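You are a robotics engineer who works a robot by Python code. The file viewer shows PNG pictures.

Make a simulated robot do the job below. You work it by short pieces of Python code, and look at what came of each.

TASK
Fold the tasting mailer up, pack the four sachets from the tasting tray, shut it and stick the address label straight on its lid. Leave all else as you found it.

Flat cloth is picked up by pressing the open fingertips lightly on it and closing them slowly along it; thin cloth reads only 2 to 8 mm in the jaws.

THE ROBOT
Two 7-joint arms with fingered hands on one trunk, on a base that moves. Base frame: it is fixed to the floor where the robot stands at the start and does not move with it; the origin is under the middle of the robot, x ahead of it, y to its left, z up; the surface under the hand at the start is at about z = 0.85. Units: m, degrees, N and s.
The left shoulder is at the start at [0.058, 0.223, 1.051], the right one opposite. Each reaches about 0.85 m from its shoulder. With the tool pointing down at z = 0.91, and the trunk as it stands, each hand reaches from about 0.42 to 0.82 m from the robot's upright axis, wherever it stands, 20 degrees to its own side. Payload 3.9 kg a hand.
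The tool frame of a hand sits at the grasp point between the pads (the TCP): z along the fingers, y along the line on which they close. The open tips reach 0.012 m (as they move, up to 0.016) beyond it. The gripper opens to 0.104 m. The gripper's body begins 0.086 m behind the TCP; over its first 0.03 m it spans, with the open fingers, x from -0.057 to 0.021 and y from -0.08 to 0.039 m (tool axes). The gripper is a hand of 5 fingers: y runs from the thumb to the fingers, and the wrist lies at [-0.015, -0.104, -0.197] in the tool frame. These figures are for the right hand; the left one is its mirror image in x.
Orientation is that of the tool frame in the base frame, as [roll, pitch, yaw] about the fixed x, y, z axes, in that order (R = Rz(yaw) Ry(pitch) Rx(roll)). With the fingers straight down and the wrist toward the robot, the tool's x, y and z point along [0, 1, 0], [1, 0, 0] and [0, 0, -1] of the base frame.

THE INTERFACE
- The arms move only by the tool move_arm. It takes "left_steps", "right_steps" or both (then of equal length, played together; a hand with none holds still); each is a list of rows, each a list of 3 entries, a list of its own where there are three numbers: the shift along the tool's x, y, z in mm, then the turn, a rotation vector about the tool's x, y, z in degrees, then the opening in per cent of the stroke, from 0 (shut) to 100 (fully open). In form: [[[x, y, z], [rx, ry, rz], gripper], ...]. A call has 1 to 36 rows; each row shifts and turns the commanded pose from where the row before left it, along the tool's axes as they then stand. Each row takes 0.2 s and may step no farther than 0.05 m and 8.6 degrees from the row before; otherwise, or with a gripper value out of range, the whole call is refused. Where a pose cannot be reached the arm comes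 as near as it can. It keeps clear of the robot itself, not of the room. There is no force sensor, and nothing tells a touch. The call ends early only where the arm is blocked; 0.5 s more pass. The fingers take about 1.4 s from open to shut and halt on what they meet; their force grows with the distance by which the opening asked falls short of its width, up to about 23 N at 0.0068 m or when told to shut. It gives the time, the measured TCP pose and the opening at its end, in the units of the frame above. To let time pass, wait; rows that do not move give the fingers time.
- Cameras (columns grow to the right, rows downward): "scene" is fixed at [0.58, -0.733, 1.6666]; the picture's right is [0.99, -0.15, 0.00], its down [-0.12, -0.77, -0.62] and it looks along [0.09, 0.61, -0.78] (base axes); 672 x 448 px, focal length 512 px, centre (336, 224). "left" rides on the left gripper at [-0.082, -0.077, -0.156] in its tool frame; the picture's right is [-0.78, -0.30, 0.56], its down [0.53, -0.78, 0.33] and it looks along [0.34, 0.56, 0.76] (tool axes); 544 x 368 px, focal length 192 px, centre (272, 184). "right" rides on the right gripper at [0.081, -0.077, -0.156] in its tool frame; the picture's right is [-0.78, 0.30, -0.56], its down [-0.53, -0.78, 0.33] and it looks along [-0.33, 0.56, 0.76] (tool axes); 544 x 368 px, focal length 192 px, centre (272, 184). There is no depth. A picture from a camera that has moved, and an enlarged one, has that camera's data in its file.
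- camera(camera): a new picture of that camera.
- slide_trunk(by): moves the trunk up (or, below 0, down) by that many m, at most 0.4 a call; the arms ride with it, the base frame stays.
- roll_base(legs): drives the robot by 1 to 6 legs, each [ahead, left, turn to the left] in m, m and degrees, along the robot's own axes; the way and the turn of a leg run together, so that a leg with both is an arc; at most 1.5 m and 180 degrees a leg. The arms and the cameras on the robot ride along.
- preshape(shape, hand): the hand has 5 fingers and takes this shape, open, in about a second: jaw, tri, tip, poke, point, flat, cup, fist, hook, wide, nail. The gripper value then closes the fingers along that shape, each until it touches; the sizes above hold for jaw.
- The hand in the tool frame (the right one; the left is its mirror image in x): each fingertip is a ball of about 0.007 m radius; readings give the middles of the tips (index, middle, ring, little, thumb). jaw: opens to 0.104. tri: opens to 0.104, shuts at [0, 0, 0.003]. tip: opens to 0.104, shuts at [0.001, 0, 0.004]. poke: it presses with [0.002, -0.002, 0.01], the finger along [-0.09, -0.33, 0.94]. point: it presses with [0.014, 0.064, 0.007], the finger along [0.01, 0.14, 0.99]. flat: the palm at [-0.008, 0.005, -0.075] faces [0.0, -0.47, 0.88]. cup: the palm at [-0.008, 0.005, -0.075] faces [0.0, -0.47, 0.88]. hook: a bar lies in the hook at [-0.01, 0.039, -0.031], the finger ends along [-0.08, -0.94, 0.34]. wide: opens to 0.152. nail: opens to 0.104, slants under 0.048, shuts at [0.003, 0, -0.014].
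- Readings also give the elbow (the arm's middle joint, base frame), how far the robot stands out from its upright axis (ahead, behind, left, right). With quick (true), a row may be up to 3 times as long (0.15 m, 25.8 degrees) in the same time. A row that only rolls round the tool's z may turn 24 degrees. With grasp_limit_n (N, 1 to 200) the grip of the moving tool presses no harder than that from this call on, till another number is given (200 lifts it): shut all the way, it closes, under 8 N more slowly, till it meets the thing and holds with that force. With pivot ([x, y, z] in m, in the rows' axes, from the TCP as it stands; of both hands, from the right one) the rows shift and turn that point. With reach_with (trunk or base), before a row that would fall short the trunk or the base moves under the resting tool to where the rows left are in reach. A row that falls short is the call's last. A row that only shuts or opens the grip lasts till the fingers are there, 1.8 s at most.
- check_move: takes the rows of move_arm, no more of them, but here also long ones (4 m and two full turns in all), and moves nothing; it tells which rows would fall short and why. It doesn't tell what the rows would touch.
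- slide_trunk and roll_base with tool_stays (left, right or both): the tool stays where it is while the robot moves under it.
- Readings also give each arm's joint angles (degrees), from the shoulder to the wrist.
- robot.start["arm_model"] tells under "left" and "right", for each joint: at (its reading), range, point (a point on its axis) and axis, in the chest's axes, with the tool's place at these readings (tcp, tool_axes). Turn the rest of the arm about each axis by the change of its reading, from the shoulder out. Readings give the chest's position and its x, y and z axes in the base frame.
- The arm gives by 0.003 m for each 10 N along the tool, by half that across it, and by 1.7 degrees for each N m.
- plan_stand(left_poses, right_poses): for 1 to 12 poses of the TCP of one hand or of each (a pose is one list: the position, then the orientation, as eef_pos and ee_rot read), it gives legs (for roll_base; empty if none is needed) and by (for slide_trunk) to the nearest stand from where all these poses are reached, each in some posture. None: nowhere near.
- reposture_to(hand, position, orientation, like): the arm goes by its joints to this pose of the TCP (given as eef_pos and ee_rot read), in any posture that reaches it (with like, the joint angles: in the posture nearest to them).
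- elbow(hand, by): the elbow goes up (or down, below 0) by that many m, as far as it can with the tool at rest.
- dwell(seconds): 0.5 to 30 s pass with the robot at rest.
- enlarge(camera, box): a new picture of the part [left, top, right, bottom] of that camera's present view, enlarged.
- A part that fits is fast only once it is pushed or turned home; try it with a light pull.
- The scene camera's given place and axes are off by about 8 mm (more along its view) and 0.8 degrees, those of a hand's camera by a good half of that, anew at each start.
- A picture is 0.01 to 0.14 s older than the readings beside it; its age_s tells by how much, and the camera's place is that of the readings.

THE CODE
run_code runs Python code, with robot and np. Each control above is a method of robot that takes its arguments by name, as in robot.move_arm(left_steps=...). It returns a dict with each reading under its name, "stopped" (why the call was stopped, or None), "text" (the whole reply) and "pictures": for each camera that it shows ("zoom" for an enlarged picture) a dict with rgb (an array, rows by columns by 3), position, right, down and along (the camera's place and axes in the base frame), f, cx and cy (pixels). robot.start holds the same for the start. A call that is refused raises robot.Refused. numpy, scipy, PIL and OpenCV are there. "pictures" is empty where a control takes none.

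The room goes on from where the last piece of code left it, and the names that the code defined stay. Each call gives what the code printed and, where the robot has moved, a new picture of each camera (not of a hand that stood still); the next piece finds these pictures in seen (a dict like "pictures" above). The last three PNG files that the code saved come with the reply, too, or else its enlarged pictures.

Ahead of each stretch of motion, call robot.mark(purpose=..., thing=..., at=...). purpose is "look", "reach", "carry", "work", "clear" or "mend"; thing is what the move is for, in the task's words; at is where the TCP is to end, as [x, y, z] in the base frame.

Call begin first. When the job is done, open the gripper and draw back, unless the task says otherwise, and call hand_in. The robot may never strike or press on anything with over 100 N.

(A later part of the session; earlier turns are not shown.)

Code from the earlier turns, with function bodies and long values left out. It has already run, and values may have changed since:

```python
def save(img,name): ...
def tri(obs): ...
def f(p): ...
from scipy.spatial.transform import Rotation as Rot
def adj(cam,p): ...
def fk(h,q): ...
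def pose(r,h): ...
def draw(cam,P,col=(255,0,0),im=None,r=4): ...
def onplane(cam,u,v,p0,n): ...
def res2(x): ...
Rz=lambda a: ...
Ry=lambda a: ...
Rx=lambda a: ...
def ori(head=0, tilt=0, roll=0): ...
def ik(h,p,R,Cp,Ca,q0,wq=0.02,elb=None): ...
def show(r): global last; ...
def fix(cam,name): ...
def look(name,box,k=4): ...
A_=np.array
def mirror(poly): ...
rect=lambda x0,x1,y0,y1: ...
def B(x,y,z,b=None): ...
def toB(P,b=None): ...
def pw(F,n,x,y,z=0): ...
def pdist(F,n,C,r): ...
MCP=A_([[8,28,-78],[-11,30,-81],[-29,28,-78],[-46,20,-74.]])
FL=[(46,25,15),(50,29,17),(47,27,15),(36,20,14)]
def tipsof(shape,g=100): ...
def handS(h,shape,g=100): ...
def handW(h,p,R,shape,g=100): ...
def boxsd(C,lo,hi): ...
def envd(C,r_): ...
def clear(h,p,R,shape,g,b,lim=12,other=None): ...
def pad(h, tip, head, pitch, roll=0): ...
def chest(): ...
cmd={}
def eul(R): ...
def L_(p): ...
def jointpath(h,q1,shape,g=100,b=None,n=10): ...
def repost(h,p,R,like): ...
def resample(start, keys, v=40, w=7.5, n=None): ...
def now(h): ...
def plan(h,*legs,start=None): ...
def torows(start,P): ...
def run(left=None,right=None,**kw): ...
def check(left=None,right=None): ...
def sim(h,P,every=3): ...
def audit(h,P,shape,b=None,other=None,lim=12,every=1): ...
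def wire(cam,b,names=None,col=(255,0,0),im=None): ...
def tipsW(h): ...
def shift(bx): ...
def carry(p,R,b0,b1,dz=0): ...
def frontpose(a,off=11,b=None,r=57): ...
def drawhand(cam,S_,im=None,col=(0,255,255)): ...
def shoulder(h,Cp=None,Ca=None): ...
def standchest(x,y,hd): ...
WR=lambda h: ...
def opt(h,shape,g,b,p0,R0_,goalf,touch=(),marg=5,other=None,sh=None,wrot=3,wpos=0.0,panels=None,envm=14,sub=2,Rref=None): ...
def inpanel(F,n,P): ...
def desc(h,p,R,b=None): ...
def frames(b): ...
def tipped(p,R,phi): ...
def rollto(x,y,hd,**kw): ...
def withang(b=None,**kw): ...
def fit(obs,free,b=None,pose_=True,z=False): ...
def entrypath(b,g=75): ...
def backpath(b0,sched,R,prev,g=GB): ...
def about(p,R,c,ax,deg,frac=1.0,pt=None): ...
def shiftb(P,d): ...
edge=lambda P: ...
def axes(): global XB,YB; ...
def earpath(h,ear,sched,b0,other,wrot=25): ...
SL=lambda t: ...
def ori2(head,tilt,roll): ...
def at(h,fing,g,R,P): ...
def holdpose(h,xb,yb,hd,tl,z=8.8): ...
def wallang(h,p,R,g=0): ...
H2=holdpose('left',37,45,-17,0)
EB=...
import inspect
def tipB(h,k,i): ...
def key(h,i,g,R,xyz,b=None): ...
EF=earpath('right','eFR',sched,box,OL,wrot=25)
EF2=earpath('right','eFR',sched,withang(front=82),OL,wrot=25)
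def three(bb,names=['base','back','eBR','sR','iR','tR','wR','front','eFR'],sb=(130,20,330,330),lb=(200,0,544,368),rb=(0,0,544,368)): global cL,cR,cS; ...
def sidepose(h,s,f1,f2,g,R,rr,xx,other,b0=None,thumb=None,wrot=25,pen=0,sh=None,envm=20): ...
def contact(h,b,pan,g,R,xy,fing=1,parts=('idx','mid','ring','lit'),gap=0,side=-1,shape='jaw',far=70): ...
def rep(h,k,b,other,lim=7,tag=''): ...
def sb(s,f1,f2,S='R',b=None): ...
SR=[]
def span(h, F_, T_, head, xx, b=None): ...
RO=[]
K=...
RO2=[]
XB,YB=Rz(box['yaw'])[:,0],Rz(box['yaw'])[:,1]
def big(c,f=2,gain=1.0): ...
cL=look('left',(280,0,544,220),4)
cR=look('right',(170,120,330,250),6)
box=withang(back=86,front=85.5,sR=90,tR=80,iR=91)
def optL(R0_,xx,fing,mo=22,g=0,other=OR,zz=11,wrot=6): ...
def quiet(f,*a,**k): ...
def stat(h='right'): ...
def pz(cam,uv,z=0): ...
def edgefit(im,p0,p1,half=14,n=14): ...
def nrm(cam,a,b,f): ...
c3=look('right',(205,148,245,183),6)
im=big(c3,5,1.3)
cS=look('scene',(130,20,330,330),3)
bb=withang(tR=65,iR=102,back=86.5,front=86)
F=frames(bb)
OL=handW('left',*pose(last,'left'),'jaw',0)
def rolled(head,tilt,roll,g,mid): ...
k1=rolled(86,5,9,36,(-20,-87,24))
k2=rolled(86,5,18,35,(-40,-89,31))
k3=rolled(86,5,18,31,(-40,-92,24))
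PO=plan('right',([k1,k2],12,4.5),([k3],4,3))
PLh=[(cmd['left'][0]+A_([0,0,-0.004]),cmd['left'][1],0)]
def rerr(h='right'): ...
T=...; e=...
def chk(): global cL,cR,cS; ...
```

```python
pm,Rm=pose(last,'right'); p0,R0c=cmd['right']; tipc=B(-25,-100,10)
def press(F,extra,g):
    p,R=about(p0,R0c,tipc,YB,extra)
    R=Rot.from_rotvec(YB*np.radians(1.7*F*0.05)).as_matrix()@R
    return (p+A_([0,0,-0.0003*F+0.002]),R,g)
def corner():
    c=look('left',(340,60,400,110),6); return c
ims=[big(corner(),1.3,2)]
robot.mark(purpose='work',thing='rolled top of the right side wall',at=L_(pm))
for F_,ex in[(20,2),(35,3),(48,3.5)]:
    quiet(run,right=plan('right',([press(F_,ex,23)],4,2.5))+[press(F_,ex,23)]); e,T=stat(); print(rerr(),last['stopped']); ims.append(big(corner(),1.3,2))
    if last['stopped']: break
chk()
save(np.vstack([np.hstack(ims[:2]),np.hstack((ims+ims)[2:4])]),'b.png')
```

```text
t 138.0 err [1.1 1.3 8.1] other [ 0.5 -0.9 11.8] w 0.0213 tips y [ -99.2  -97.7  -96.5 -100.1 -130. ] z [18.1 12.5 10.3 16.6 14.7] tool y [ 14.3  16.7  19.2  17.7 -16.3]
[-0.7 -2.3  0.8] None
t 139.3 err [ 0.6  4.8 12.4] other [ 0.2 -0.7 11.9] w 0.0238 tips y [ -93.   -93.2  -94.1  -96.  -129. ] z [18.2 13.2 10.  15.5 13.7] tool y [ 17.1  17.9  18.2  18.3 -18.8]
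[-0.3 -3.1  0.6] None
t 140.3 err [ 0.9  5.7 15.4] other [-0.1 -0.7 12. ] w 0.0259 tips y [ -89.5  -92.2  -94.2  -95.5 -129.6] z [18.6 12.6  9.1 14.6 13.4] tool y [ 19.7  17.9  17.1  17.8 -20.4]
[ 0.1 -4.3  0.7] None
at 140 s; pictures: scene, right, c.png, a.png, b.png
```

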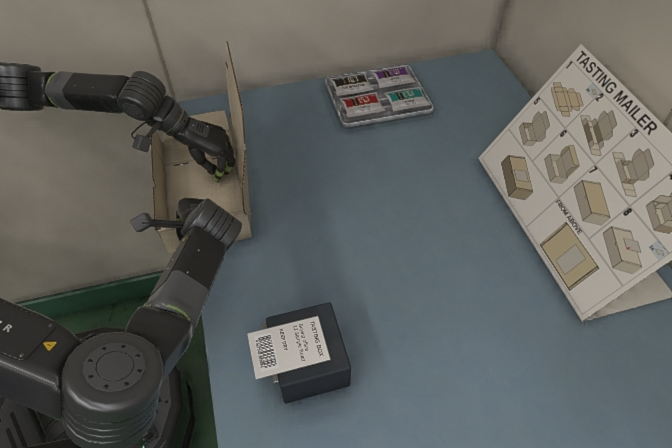

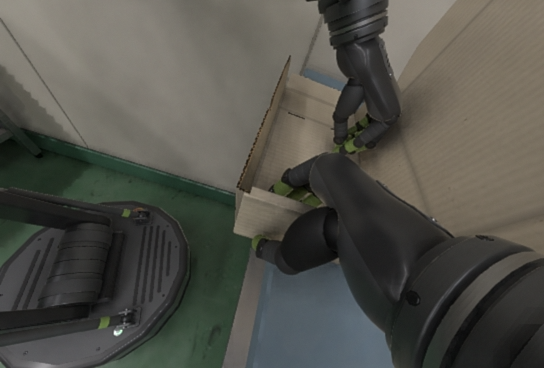

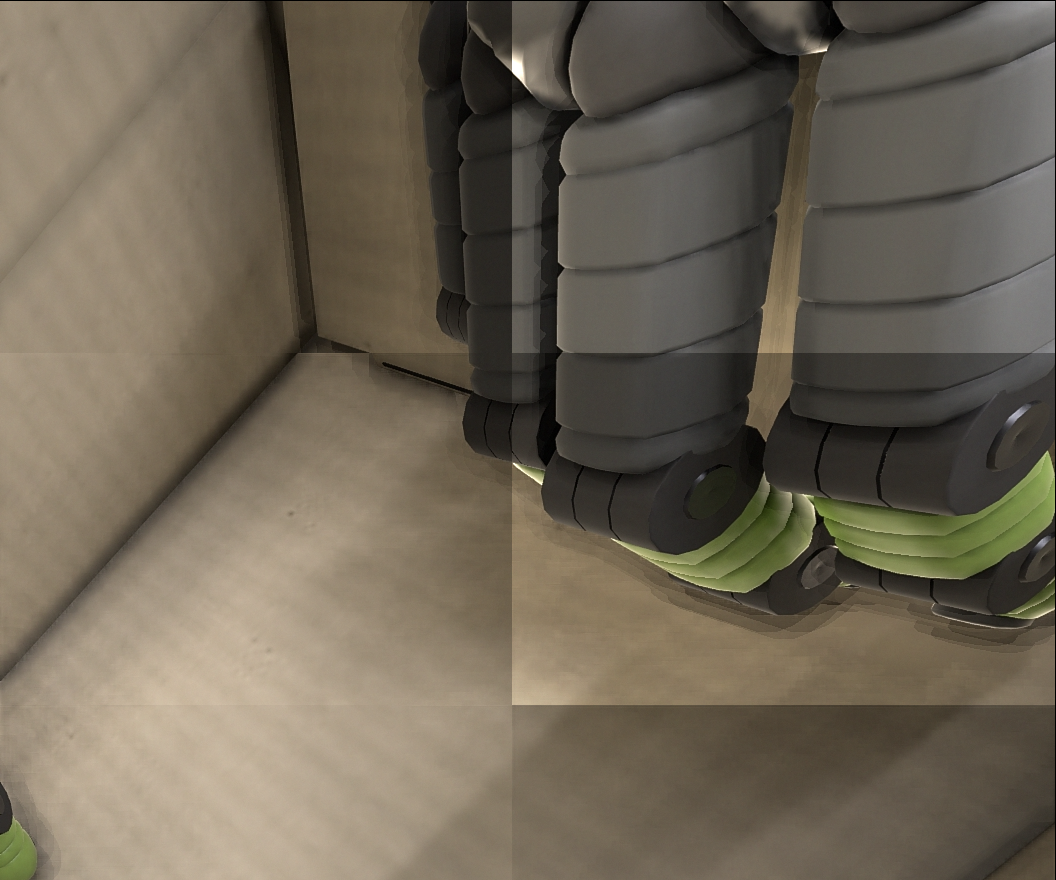

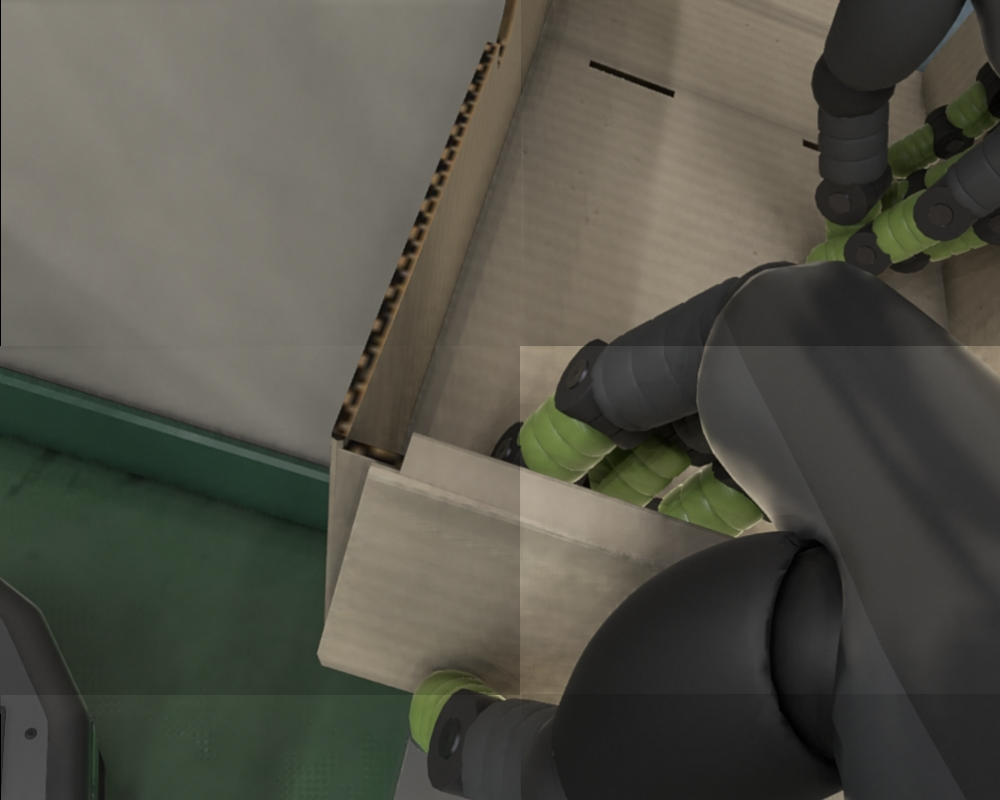

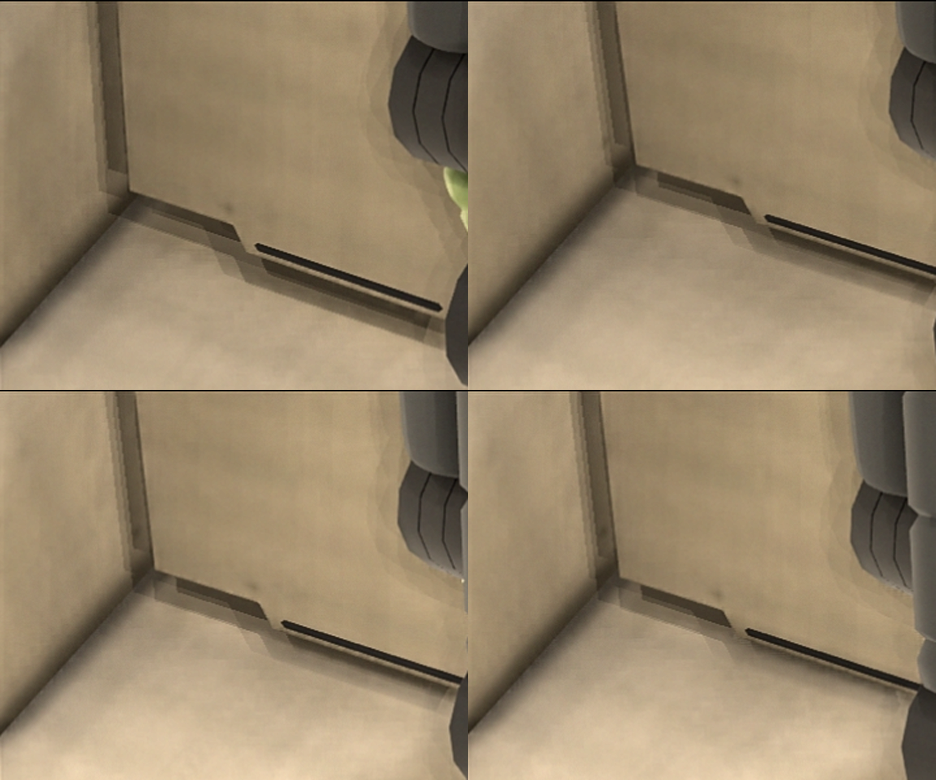

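```python
pa,Ra=about(p0,R0c,tipc,YB,-2)
k1=(pa+A_([0,0,0.004])-YB*0.001,Ra,21); k2=(k1[0]-YB*0.003,Ra,10); k3=(k1[0]-YB*0.004,Ra,0)
robot.mark(purpose='work',thing='right inner flap of the mailer',at=L_(k3[0]))
ims=[]
quiet(run,right=plan('right',([k1],6,4))+[k2,k3,k3,k3]); e,T=stat(); print(rerr(),last['stopped']); ims.append(big(corner(),2.5,2))
chk(); save(ims[0],'b.png')
```

```text
t 142.3 err [-0.4  1.   2. ] other [ 0.9 -1.2 11.5] w 0.0108 tips y [-109.6 -108.2 -108.9 -108.7 -128.4] z [18.7 13.  11.8 18.8 16.6] tool y [ 9.2 11.5 12.1 14.4 -9.3]
[-0.5 -0.1  0.5] None
at 142 s; pictures: scene, right, c.png, a.png, b.png
```

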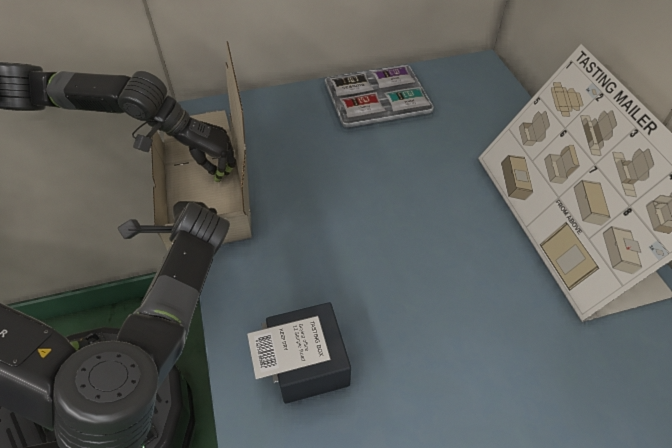

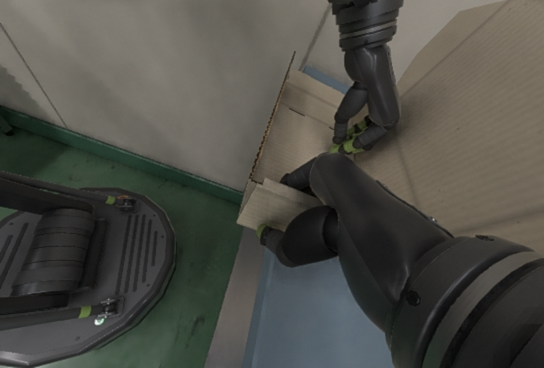

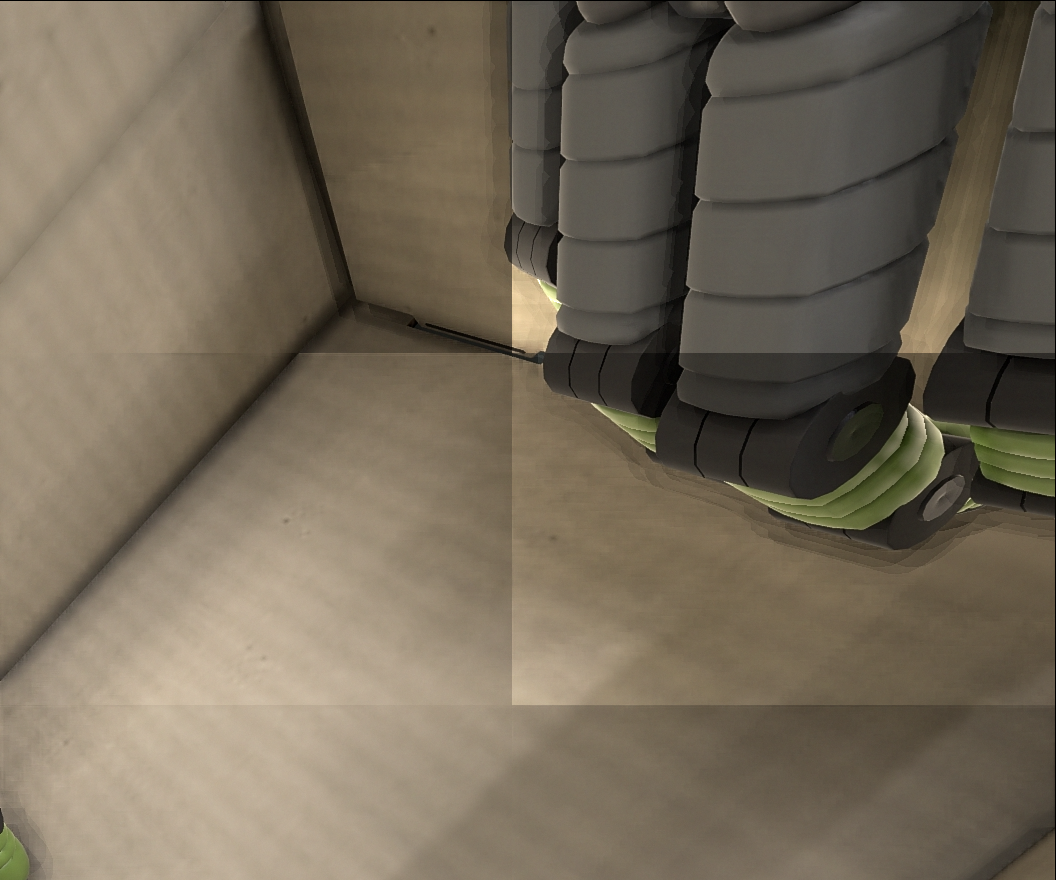

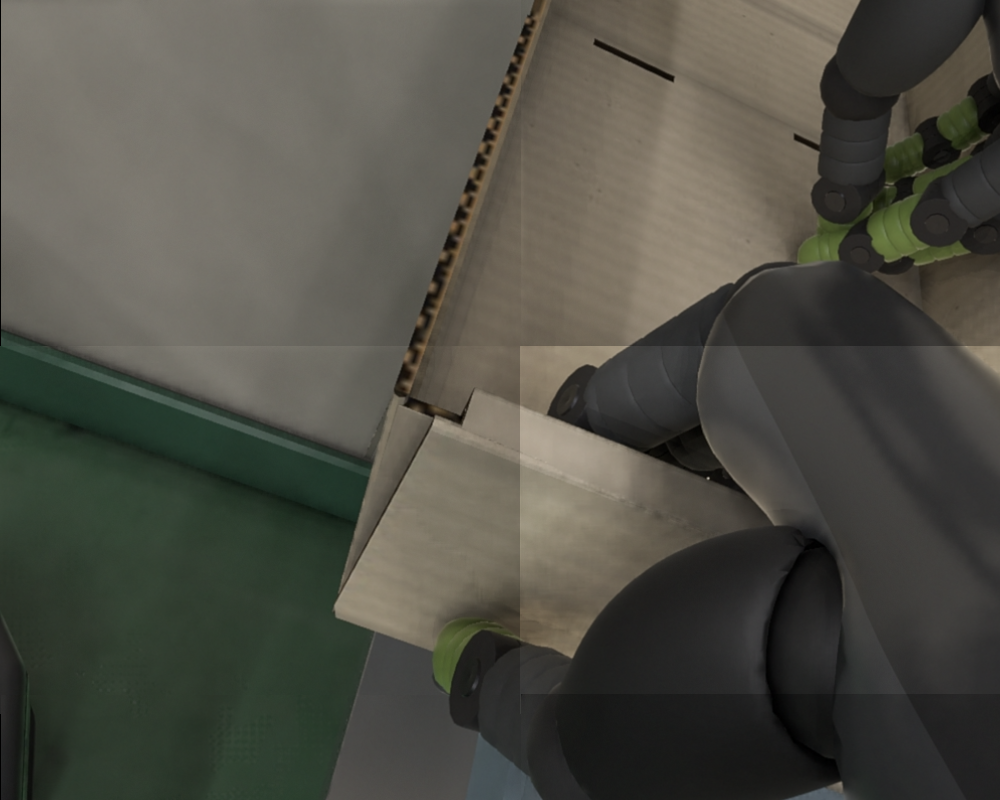

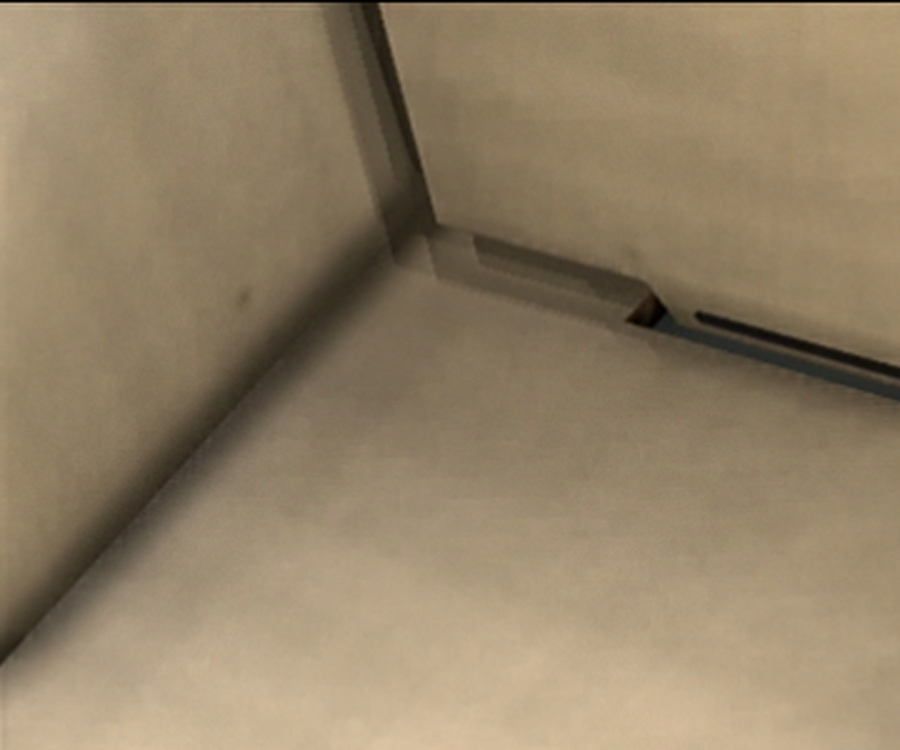

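```python
p0,R0c=cmd['right']; tipc=B(-25,-109,12)
ims=[big(corner(),1.3,2)]
robot.mark(purpose='work',thing='rolled top of the right side wall',at=L_(p0))
for F_,ex in[(28,2.5),(48,4)]:
    quiet(run,right=plan('right',([press(F_,ex,0)],5,3))+[press(F_,ex,0)]); e,T=stat(); print(rerr(),last['stopped']); ims.append(big(corner(),1.3,2))
    if last['stopped']: break
chk()
save(np.hstack(ims),'b.png')
```

```text
t 143.2 err [-0.9  1.3  7.1] other [ 1.2 -0.9 11.4] w 0.0094 tips y [-110.  -109.4 -109.1 -109.4 -128.4] z [18.6 12.6 11.1 15.7 14.9] tool y [ 8.6 10.  11.6 13.3 -9.6]
[-0.1 -2.7  0.7] None
t 144.1 err [-0.6  1.7 12.4] other [ 0.8 -0.8 11.5] w 0.0092 tips y [-109.1 -108.9 -108.4 -109.9 -127.9] z [18.  12.6 10.8 16.  14.9] tool y [ 9.  10.  11.6 12.1 -9.6]
[ 0.4 -5.1  1. ] None
at 144 s; pictures: scene, right, c.png, a.png, b.png
```

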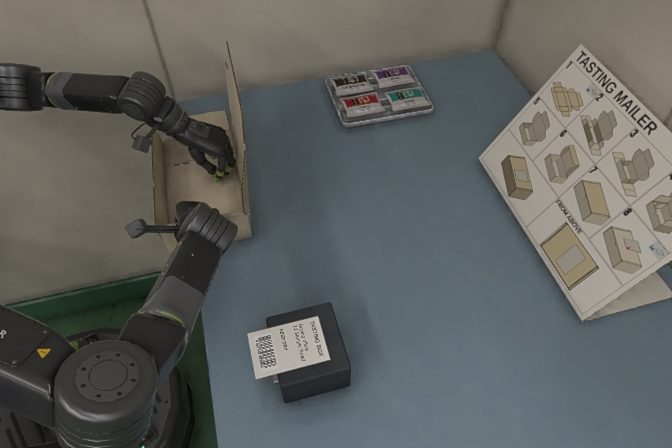

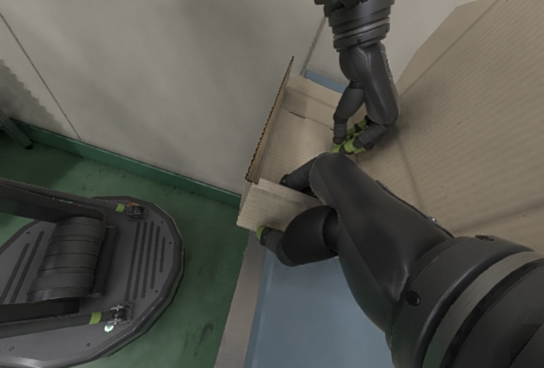

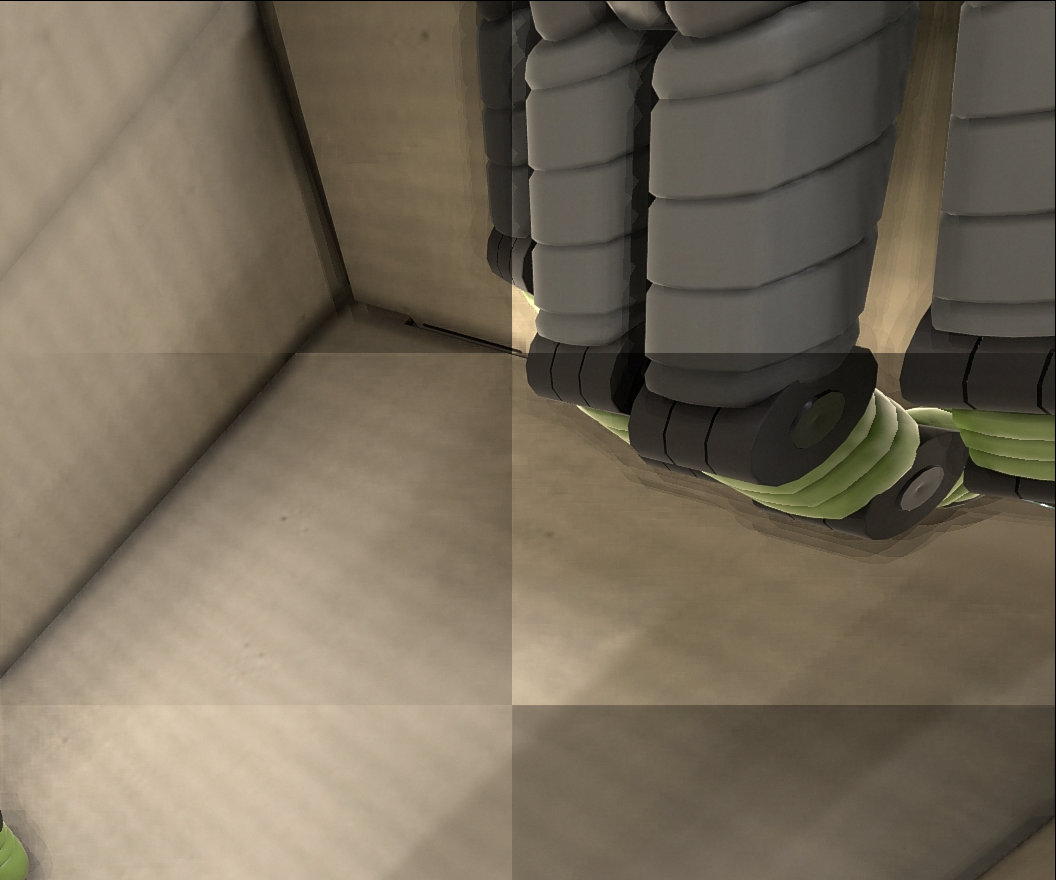

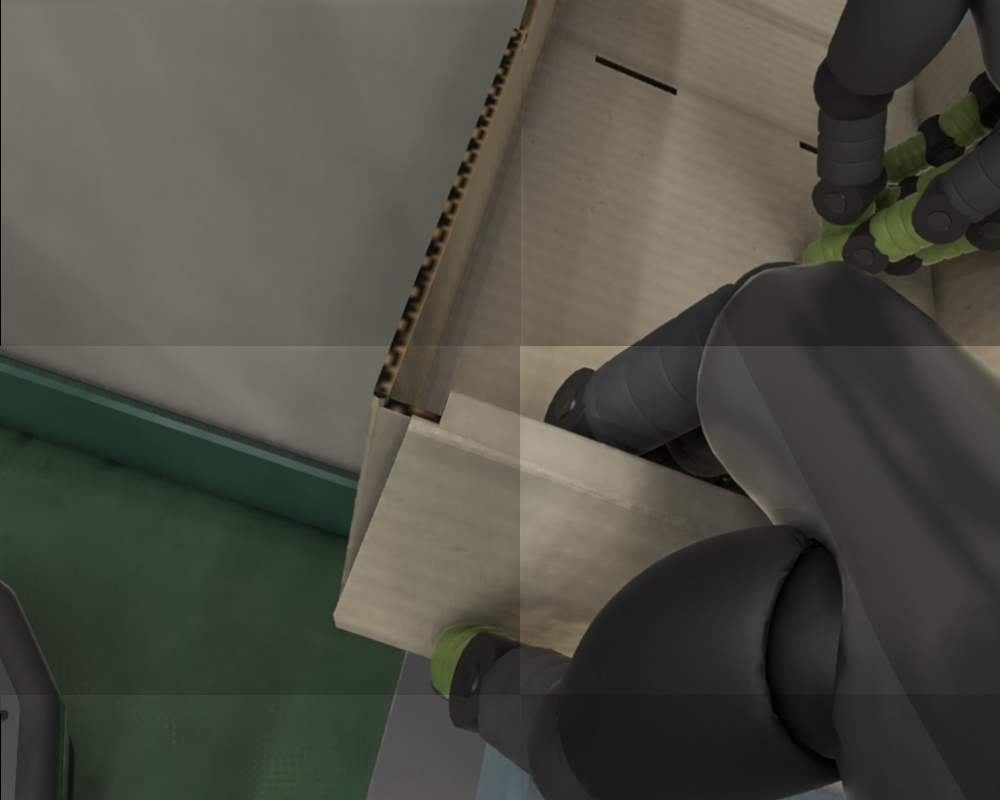

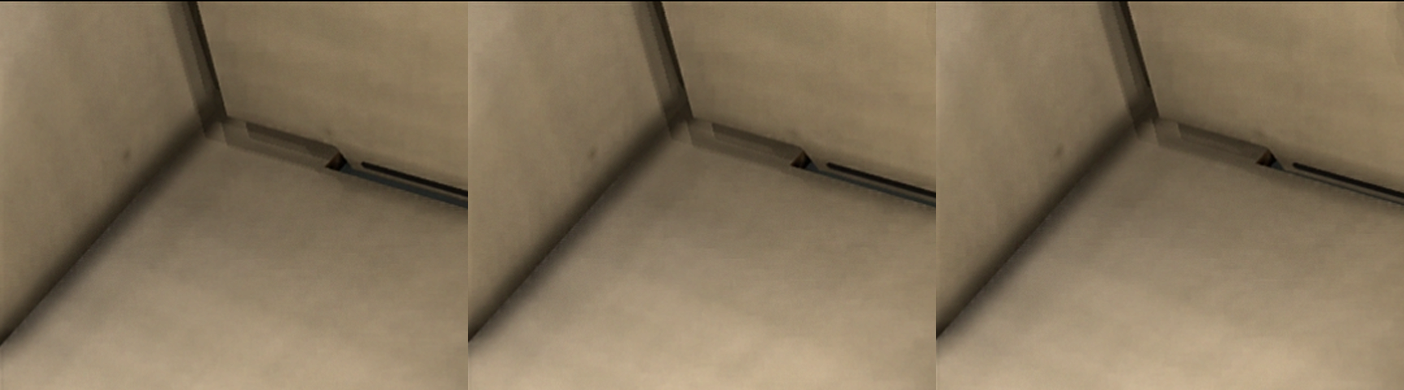

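```python
k1=(p0,R0c,0); k2=(p0+A_([0,0,0.002])+YB*0.002,R0c,24)
robot.mark(purpose='clear',thing='right side wall of the mailer',at=L_(k2[0]))
quiet(run,right=plan('right',([k1],7,4))+[k2,k2]); e,T=stat(); print(rerr())
chk(); save(big(corner(),2.5,2),'b.png')
```

```text
t 145.5 err [-1.4  2.   3.4] other [ 1.6 -1.  11.2] w 0.0236 tips y [ -99.4 -100.7 -100.8 -100.8 -132.8] z [22.3 17.1 15.3 22.7 18.2] tool y [ 16.5  16.2  17.5  19.9 -16.9]
[0.3 0.1 0. ]
at 146 s; pictures: scene, right, c.png, a.png, b.png
```

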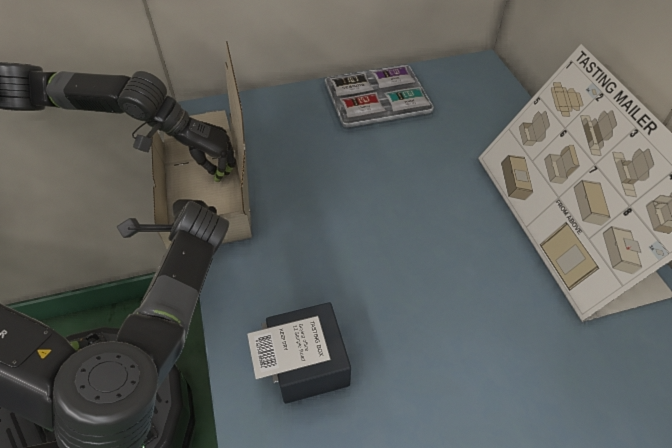

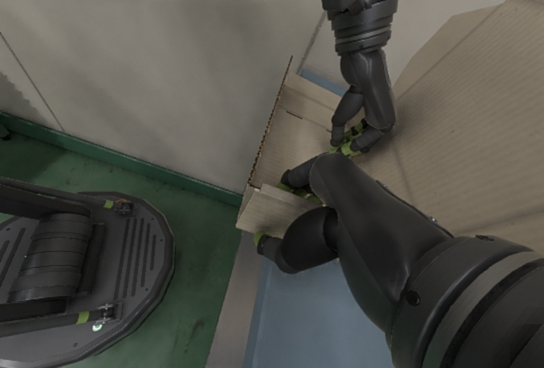

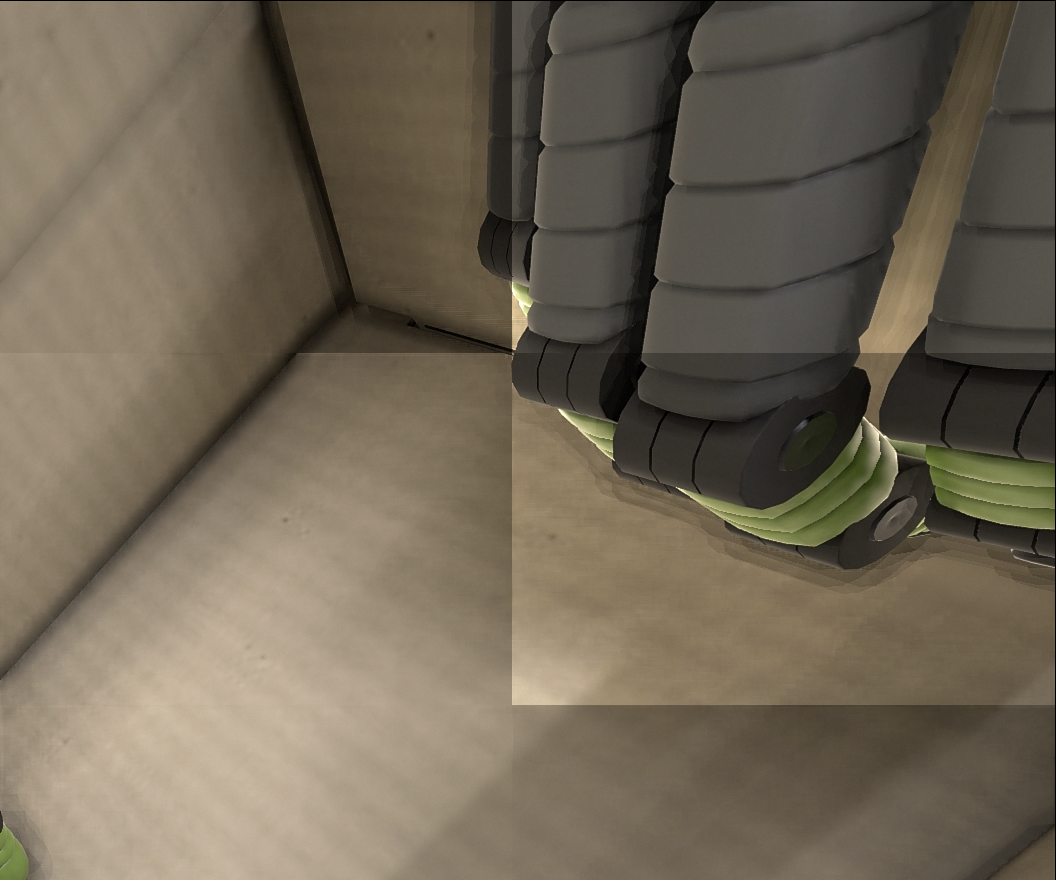

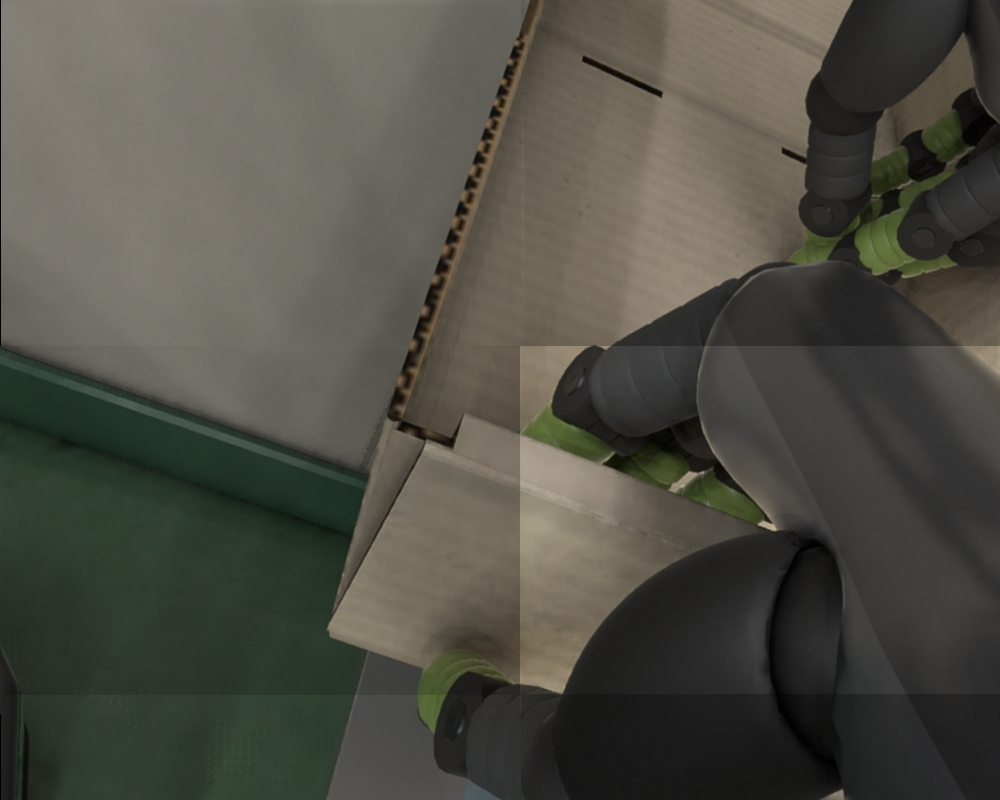

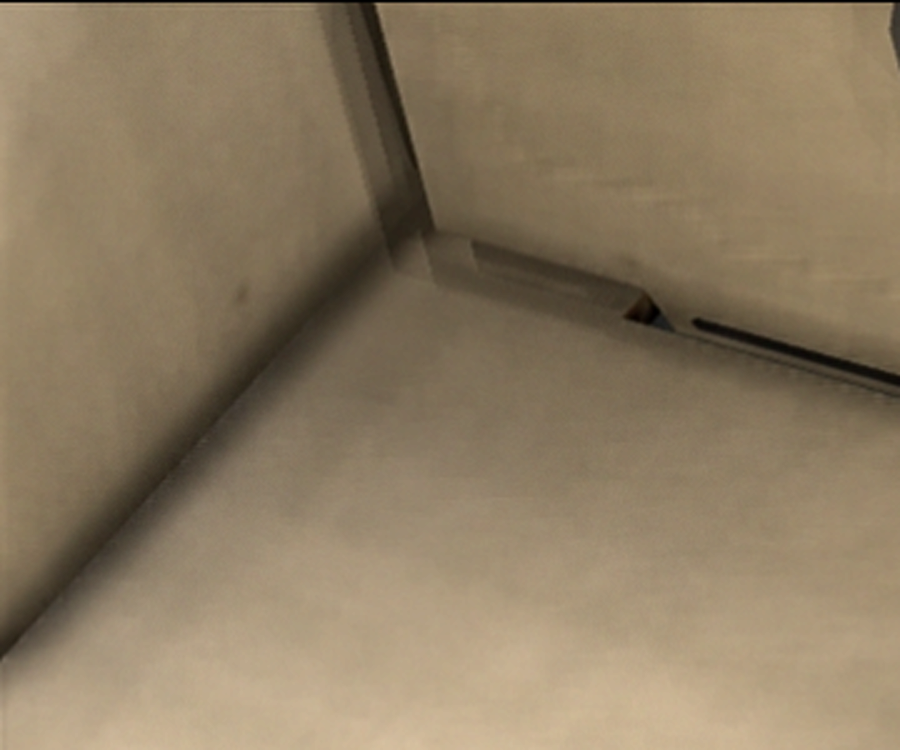

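```python
box=withang(sR=90,tR=80,iR=101,back=86.5,front=86)
print(last['stands out'],last['robot x, y, heading'])
def boxat(delta,e,lat,b=None):
    c=withang(b); c['c']=A_([0.377,0,box['c'][2]])+Rz(6.45)@A_([e,lat,0])/1000; c['yaw']=6.45+delta; return c
bT=boxat(40,80,-70); print(bT['c'])
kg=key('right',1,0,ori2(88,4,10),(-36,-117,24))
kg=(kg[0],kg[1],0)
def between(b0,b1,s):
    c=withang(b0); c['c']=b0['c']+(b1['c']-b0['c'])*s; c['yaw']=b0['yaw']+(b1['yaw']-b0['yaw'])*s; return c
KS=[(*carry(kg[0],kg[1],box,between(box,bT,s)),0) for s in np.linspace(0,1,7)]
sim('right',KS,1)
rr=check(right=plan('right',(KS,30,7)))
```

```text
[0.581, 0.359, 0.362, 0.572] [-0.0352, -0.1648, 29.9]
[ 0.4644 -0.0606  0.8525]
0 [ 70.  63. -90. 112. -80.  40. 156.] 0.0 elb [ 0.37 -0.52  1.14] wr [ 0.44 -0.23  1.07]
1 [ 69.  62. -86. 104. -70.  48. 139.] 0.0 elb [ 0.37 -0.51  1.14] wr [ 0.47 -0.24  1.07]
2 [ 69.  60. -84.  96. -63.  56. 127.] 0.0 elb [ 0.37 -0.5   1.13] wr [ 0.51 -0.24  1.07]
3 [ 69.  58. -83.  88. -59.  65. 116.] 0.0 elb [ 0.38 -0.49  1.13] wr [ 0.54 -0.24  1.07]
4 [ 70.  54. -82.  78. -57.  74. 107.] 0.0 elb [ 0.39 -0.47  1.13] wr [ 0.58 -0.24  1.07]
5 [ 72.  49. -82.  68. -57.  82.  97.] 0.0 elb [ 0.4  -0.45  1.13] wr [ 0.61 -0.24  1.07]
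6 [ 73.  44. -82.  56. -57.  91.  88.] 0.0 elb [ 0.41 -0.41  1.13] wr [ 0.64 -0.23  1.07]
every row is in reach
right fingertips at the last pose, as now bent (base frame): [[0.504, -0.168, 0.883], [0.516, -0.157, 0.88], [0.526, -0.144, 0.88], [0.538, -0.131, 0.889], [0.53, -0.189, 0.881]]
at 146 s; pictures: scene
```

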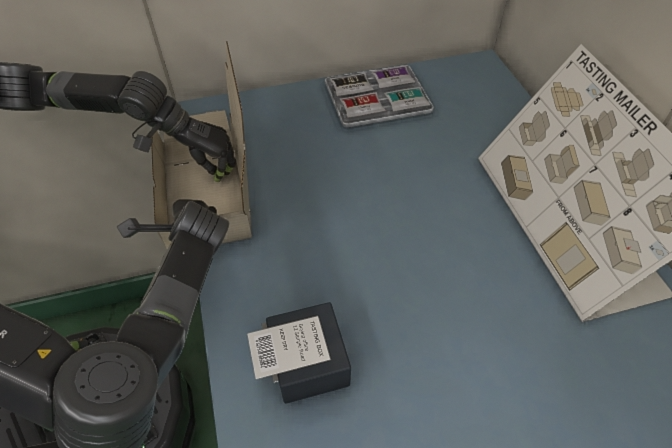

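```python
box0=withang(box); box0['c']=A_([0.4113,0.0187,0.8525]); box0['yaw']=6.08
MY=np.diag([1,-1,1.]); MX=np.diag([-1,1,1.])
def mirror(k,b0,b1):
    q=toB(k[0],b0); RB=Rz(-b0['yaw'])@k[1]
    return (B(q[0],-q[1],q[2],b1),Rz(b1['yaw'])@MY@RB@MX,k[2])
def shB(k,d,b=None,g=None): return (k[0]+Rz((b or box)['yaw'])@A_(d)/1000,k[1],k[2] if g is None else g)
EBm=[mirror(k,box0,bT) for k in EB]
wait=shB(EBm[0],(-8,55,62),bT,60)
p,R=cmd['right']; kg=(p-YB*0.002-A_([0,0,0.001]),R,0)
KS=[(*carry(kg[0],kg[1],box,between(box,bT,s)),0) for s in np.linspace(0,1,9)[1:]]
pl,Rl=cmd['left']
KL1=[(pl+A_([0,0,0.03])-XB*0.008,Rl,0),(pl+A_([0,0,0.095])-XB*0.04+YB*0.015,ori2(-5,0,-5),15)]
KL2=[(B(-25,130,108),ori2(15,0,-12),35),(wait[0]+A_([-0.01,0,0.02]),wait[1],55),wait]
P1L=plan('left',(KL1,32,7.5)); n1=len(P1L)
P1R=[(kg[0],kg[1],10)]+[kg]*(n1-1)
P2R=resample(kg,KS,n=10); P2L=resample(P1L[-1],KL2,n=10)
PL=P1L+P2L; PRr=P1R+P2R
bt=lambda i: box if i<n1 else between(box,bT,(i-n1+1)/10)
for i,k in enumerate(PL):
    s=clear('left',k[0],k[1],'jaw',k[2],bt(i),22,handW('right',PRr[i][0],PRr[i][1],'jaw',0))
    if s: print(i,s)
sim('left',PL,3)
stand=B(-490,128,0,bT); print(stand,bT['yaw']-26)
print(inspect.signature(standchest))
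rr=check(left=PL,right=PRr)
```

```text
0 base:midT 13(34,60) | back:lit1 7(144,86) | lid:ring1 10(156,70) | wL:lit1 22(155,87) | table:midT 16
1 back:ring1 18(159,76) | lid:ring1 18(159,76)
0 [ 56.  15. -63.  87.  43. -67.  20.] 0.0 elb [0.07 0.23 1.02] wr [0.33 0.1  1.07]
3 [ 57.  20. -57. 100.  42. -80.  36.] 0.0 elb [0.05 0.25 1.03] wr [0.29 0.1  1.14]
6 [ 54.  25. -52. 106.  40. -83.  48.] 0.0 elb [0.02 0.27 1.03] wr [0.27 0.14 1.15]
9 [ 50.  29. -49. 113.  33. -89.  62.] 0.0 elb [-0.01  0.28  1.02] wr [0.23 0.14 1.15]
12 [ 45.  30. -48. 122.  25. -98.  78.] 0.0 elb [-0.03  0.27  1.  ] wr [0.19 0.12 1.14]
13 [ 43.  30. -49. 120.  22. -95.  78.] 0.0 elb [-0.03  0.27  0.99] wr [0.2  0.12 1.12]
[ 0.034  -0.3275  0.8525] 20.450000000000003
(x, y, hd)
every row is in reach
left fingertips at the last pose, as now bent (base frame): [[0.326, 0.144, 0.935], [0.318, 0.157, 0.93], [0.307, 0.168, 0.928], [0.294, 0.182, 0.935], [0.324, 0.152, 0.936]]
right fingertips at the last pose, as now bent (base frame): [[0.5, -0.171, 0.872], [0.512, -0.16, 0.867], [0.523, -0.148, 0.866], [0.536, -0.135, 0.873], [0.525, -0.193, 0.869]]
at 146 s; pictures: scene
```

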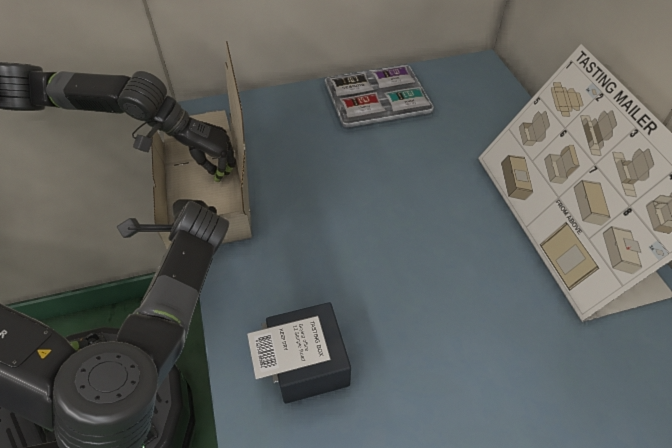

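```python
for wp,wh in [((0.30,0.09,0.955),10),((0.30,0.07,0.955),0),((0.31,0.10,0.945),20)]:
    wait=(A_(wp),ori(wh,5,-5),45)
    KL1=[(pl+A_([0,0,0.03])-XB*0.008,Rl,0),(pl+A_([0,0,0.085])-XB*0.045+YB*0.008,ori2(-14,3,0),10)]
    P1L=plan('left',(KL1,32,7.5)); n1=len(P1L); P1R=[(kg[0],kg[1],10)]+[kg]*(n1-1)
    P2L=resample(P1L[-1],[wait],n=7); P2L+= [wait]*3
    PL=P1L+P2L; PRr=P1R+P2R
    print(wp,wh)
    for i,k in enumerate(PL):
        s=clear('left',k[0],k[1],'jaw',k[2],bt(i),22,handW('right',PRr[i][0],PRr[i][1],'jaw',0))
        if s and i>1: print(i,s)
    sim('left',PL,5)
```

```text
(0.3, 0.09, 0.955) 10
7 front:thT 21(-173,133) | eFL:thT 20(-173,133)
8 eFL:thT 20(-176,155)
0 [ 56.  15. -63.  86.  42. -67.  20.] 0.0 elb [0.07 0.23 1.02] wr [0.33 0.1  1.07]
5 [ 54.  25. -58. 110.  39. -78.  35.] 0.0 elb [0.02 0.27 1.02] wr [0.25 0.1  1.13]
10 [ 48.  33. -54. 127.  33. -87.  51.] 0.0 elb [-0.03  0.29  1.01] wr [0.18 0.1  1.14]
13 [ 48.  33. -54. 127.  33. -87.  51.] 0.0 elb [-0.03  0.29  1.01] wr [0.18 0.1  1.14]
(0.3, 0.07, 0.955) 0
6 front:thT 22(-171,106)
7 front:thT 16(-174,124) | eFL:thT 18(-174,124)
8 eFL:thT 18(-176,145)
9 eFL:thT 20(-179,167)
0 [ 56.  15. -63.  86.  42. -67.  20.] 0.0 elb [0.07 0.23 1.02] wr [0.33 0.1  1.07]
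5 [ 54.  25. -58. 110.  40. -77.  33.] 0.0 elb [0.02 0.27 1.03] wr [0.25 0.1  1.13]
10 [ 49.  33. -55. 126.  39. -82.  44.] 0.0 elb [-0.03  0.29  1.02] wr [0.18 0.1  1.14]
13 [ 49.  33. -55. 126.  39. -82.  44.] 0.0 elb [-0.03  0.29  1.02] wr [0.18 0.1  1.14]
(0.31, 0.1, 0.945) 20
7 eFL:thT 22(-167,134)
8 eFL:thT 20(-168,156)
9 eFL:thT 21(-169,178)
0 [ 56.  15. -63.  86.  42. -67.  20.] 0.0 elb [0.07 0.23 1.02] wr [0.33 0.1  1.07]
5 [ 54.  24. -58. 110.  36. -79.  38.] 0.0 elb [0.02 0.26 1.02] wr [0.25 0.1  1.13]
10 [ 47.  30. -55. 125.  26. -92.  59.] 0.0 elb [-0.02  0.27  1.  ] wr [0.19 0.09 1.13]
13 [ 47.  30. -55. 125.  26. -92.  59.] 0.0 elb [-0.02  0.27  1.  ] wr [0.19 0.09 1.13]
at 146 s; pictures: none, as the robot has not moved
```

```python
ST=(0.034,-0.3275,20.5)
def simat(h,P,st,q=None,every=3):
    Cp,Ca=standchest(*st); q=A_(last[h+'_joint angles']) if q is None else q
    for i,(p,R,g) in enumerate(P):
        q,e,J=ik(h,p,R,Cp,Ca,q)
        if i%every==0 or i==len(P)-1 or e>1: print(i,q.round(),round(e,1),'elb',J[3].round(2),'wr',J[5].round(2),'d %.2f'%np.linalg.norm(J[5]-J[1]))
    return q
kg=key('right',1,12,ori2(89,4,3),(-36,-109.5,26)); kg=(kg[0]-YB*0.0015,kg[1],0); rep('right',(kg[0],kg[1],12),box,OL)
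KS=[(*carry(kg[0],kg[1],box,between(box,bT,s)),0) for s in np.linspace(0,1,9)[1:]]
P2R=resample(kg,KS,n=10)
simat('right',[kg]+P2R,ST)
lup=(pl+A_([0,0,0.055])-XB*0.025,Rl,0)
wait=shB(EBm[0],(-8,55,62),bT,60)
KL2=[(B(-15,75,100),ori2(-5,3,-5),15),(B(-25,135,108),ori2(18,0,-12),35),(wait[0]+A_([-0.01,0,0.02]),wait[1],55),wait]
P2L=resample(lup,KL2,n=12); P2Rr=[kg]*2+P2R
for i,k in enumerate(P2L):
    s=clear('left',k[0],k[1],'jaw',k[2],between(box,bT,max(i-1,0)/10),22,handW('right',P2Rr[i][0],P2Rr[i][1],'jaw',0))
    if s: print(i,s)
qL=simat('left',[lup]+P2L,ST)
print('ear'); qL=simat('left',EBm,ST,qL,2)
print('front ear'); qL=simat('left',[mirror(k,box0,bT) for k in EF[:4]+EF2],ST,qL,2)
print('side'); qL=simat('left',[mirror(k,box0,bT) for k in K+SR+RO[:3]+RO2],ST,qL,3)
Hm=mirror((*H2[:2],0),box0,bT); print('hold'); simat('right',[Hm],ST,A_([55,15,-63,85,42,-64,19.]))
```

```text
mid [ -36. -111.   26.] th [ -47. -131.   28.] wr [ 0.41 -0.23  1.07] d 0.37 | eFR:idxT -2(-107,-150) | eBR:litT 5(118,-206) | sR:thT -1(-47,-152) | iR:idxT -6(-53,-257)
0 [  45.   15.  -56.  101. -123.   71.  170.] 0.0 elb [ 0.37 -0.52  0.97] wr [ 0.41 -0.23  1.07] d 0.43
3 [  49.   17.  -52.   91. -108.   74.  148.] 0.0 elb [ 0.38 -0.52  0.99] wr [ 0.48 -0.25  1.07] d 0.47
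6 [ 54.  16. -51.  78. -98.  81. 127.] 0.0 elb [ 0.4  -0.51  1.01] wr [ 0.54 -0.25  1.07] d 0.52
9 [ 60.  12. -51.  59. -92.  90. 106.] 0.0 elb [ 0.41 -0.48  1.04] wr [ 0.6  -0.25  1.07] d 0.57
10 [ 63.  10. -51.  51. -91.  93.  99.] 0.0 elb [ 0.42 -0.47  1.05] wr [ 0.62 -0.24  1.07] d 0.59
6 wL:mid1 19(221,194)
0 [ 49.  55. -51. 106.  62. -61.  11.] 0.0 elb [0.03 0.18 1.07] wr [0.32 0.09 1.1 ] d 0.41
3 [ 47.  64. -45. 113.  62. -61.  28.] 0.0 elb [-0.02  0.2   1.1 ] wr [0.27 0.11 1.14] d 0.38
6 [ 45.  68. -43. 112.  61. -62.  41.] 0.0 elb [-0.04  0.2   1.11] wr [0.26 0.14 1.15] d 0.38
9 [ 39.  75. -41. 119.  55. -62.  62.] 0.0 elb [-0.07  0.2   1.13] wr [0.22 0.13 1.15] d 0.36
12 [ 33.  79. -42. 123.  45. -62.  81.] 0.0 elb [-0.09  0.2   1.14] wr [0.2  0.12 1.12] d 0.33
ear
0 [ 34.  64. -48. 116.  32. -65.  83.] 0.0 elb [-0.04  0.19  1.07] wr [0.25 0.09 1.06] d 0.37
2 [ 27.  67. -46. 126.  24. -63.  95.] 0.0 elb [-0.06  0.19  1.07] wr [0.21 0.05 1.05] d 0.32
4 [ 22.  66. -47. 129.  14. -51.  95.] 0.0 elb [-0.07  0.18  1.07] wr [0.19 0.03 1.04] d 0.31
6 [ 24.  62. -50. 126.   8. -47.  88.] 0.0 elb [-0.05  0.18  1.05] wr [0.21 0.02 1.02] d 0.32
front ear
0 [  6.  79. -54. 131. -64. -35. 137.] 0.0 elb [-0.12  0.19  1.12] wr [0.1  0.04 0.98] d 0.30
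2 [ 25.  76. -59. 126. -30. -26. 105.] 0.0 elb [-0.09  0.2   1.11] wr [0.16 0.07 1.01] d 0.32
4 [ 57.  69. -85. 115.  -8.  -9.  89.] 0.0 elb [-0.03  0.21  1.12] wr [0.23 0.09 1.02] d 0.37
6 [ 60.  64. -88. 112.  -8.  -2.  87.] 0.0 elb [0.   0.2  1.11] wr [0.26 0.07 1.01] d 0.39
side
0 [ 61.  68. -89. 113.  -8.  -3.  86.] 0.0 elb [-0.02  0.21  1.13] wr [0.24 0.09 1.01] d 0.38
3 [-46.  16.  21. 114. -27.  44.  51.] 0.0 elb [-0.27 -0.1   0.97] wr [-0.04  0.06  0.86] d 0.38
6 [-27.  13.  16.  81. -25.  66.  41.] 0.0 elb [-0.18 -0.09  0.91] wr [0.   0.08 0.74] d 0.50
9 [-36.  21.  18. 108. -26.  44.  54.] 0.0 elb [-0.23 -0.06  0.94] wr [0.02 0.1  0.86] d 0.40
12 [  0.  66. -14. 112. -35.  28.  94.] 0.0 elb [-0.12  0.17  1.06] wr [0.19 0.16 1.03] d 0.39
15 [ 40.  59. -47. 109. -92.  48. 152.] 0.0 elb [-0.01  0.19  1.07] wr [0.28 0.11 1.08] d 0.40
18 [ 43.  58. -51. 107. -98.  55. 156.] 0.0 elb [0.01 0.18 1.06] wr [0.3  0.1  1.07] d 0.41
19 [ 40.  60. -49. 107. -95.  50. 151.] 0.0 elb [-0.01  0.19  1.06] wr [0.28 0.11 1.06] d 0.41
hold
0 [ 59.   7. -64.  74.  44. -63.  15.] 0.0 elb [ 0.4  -0.46  1.03] wr [ 0.49 -0.17  1.06] d 0.53
at 146 s; pictures: none, as the robot has not moved
```

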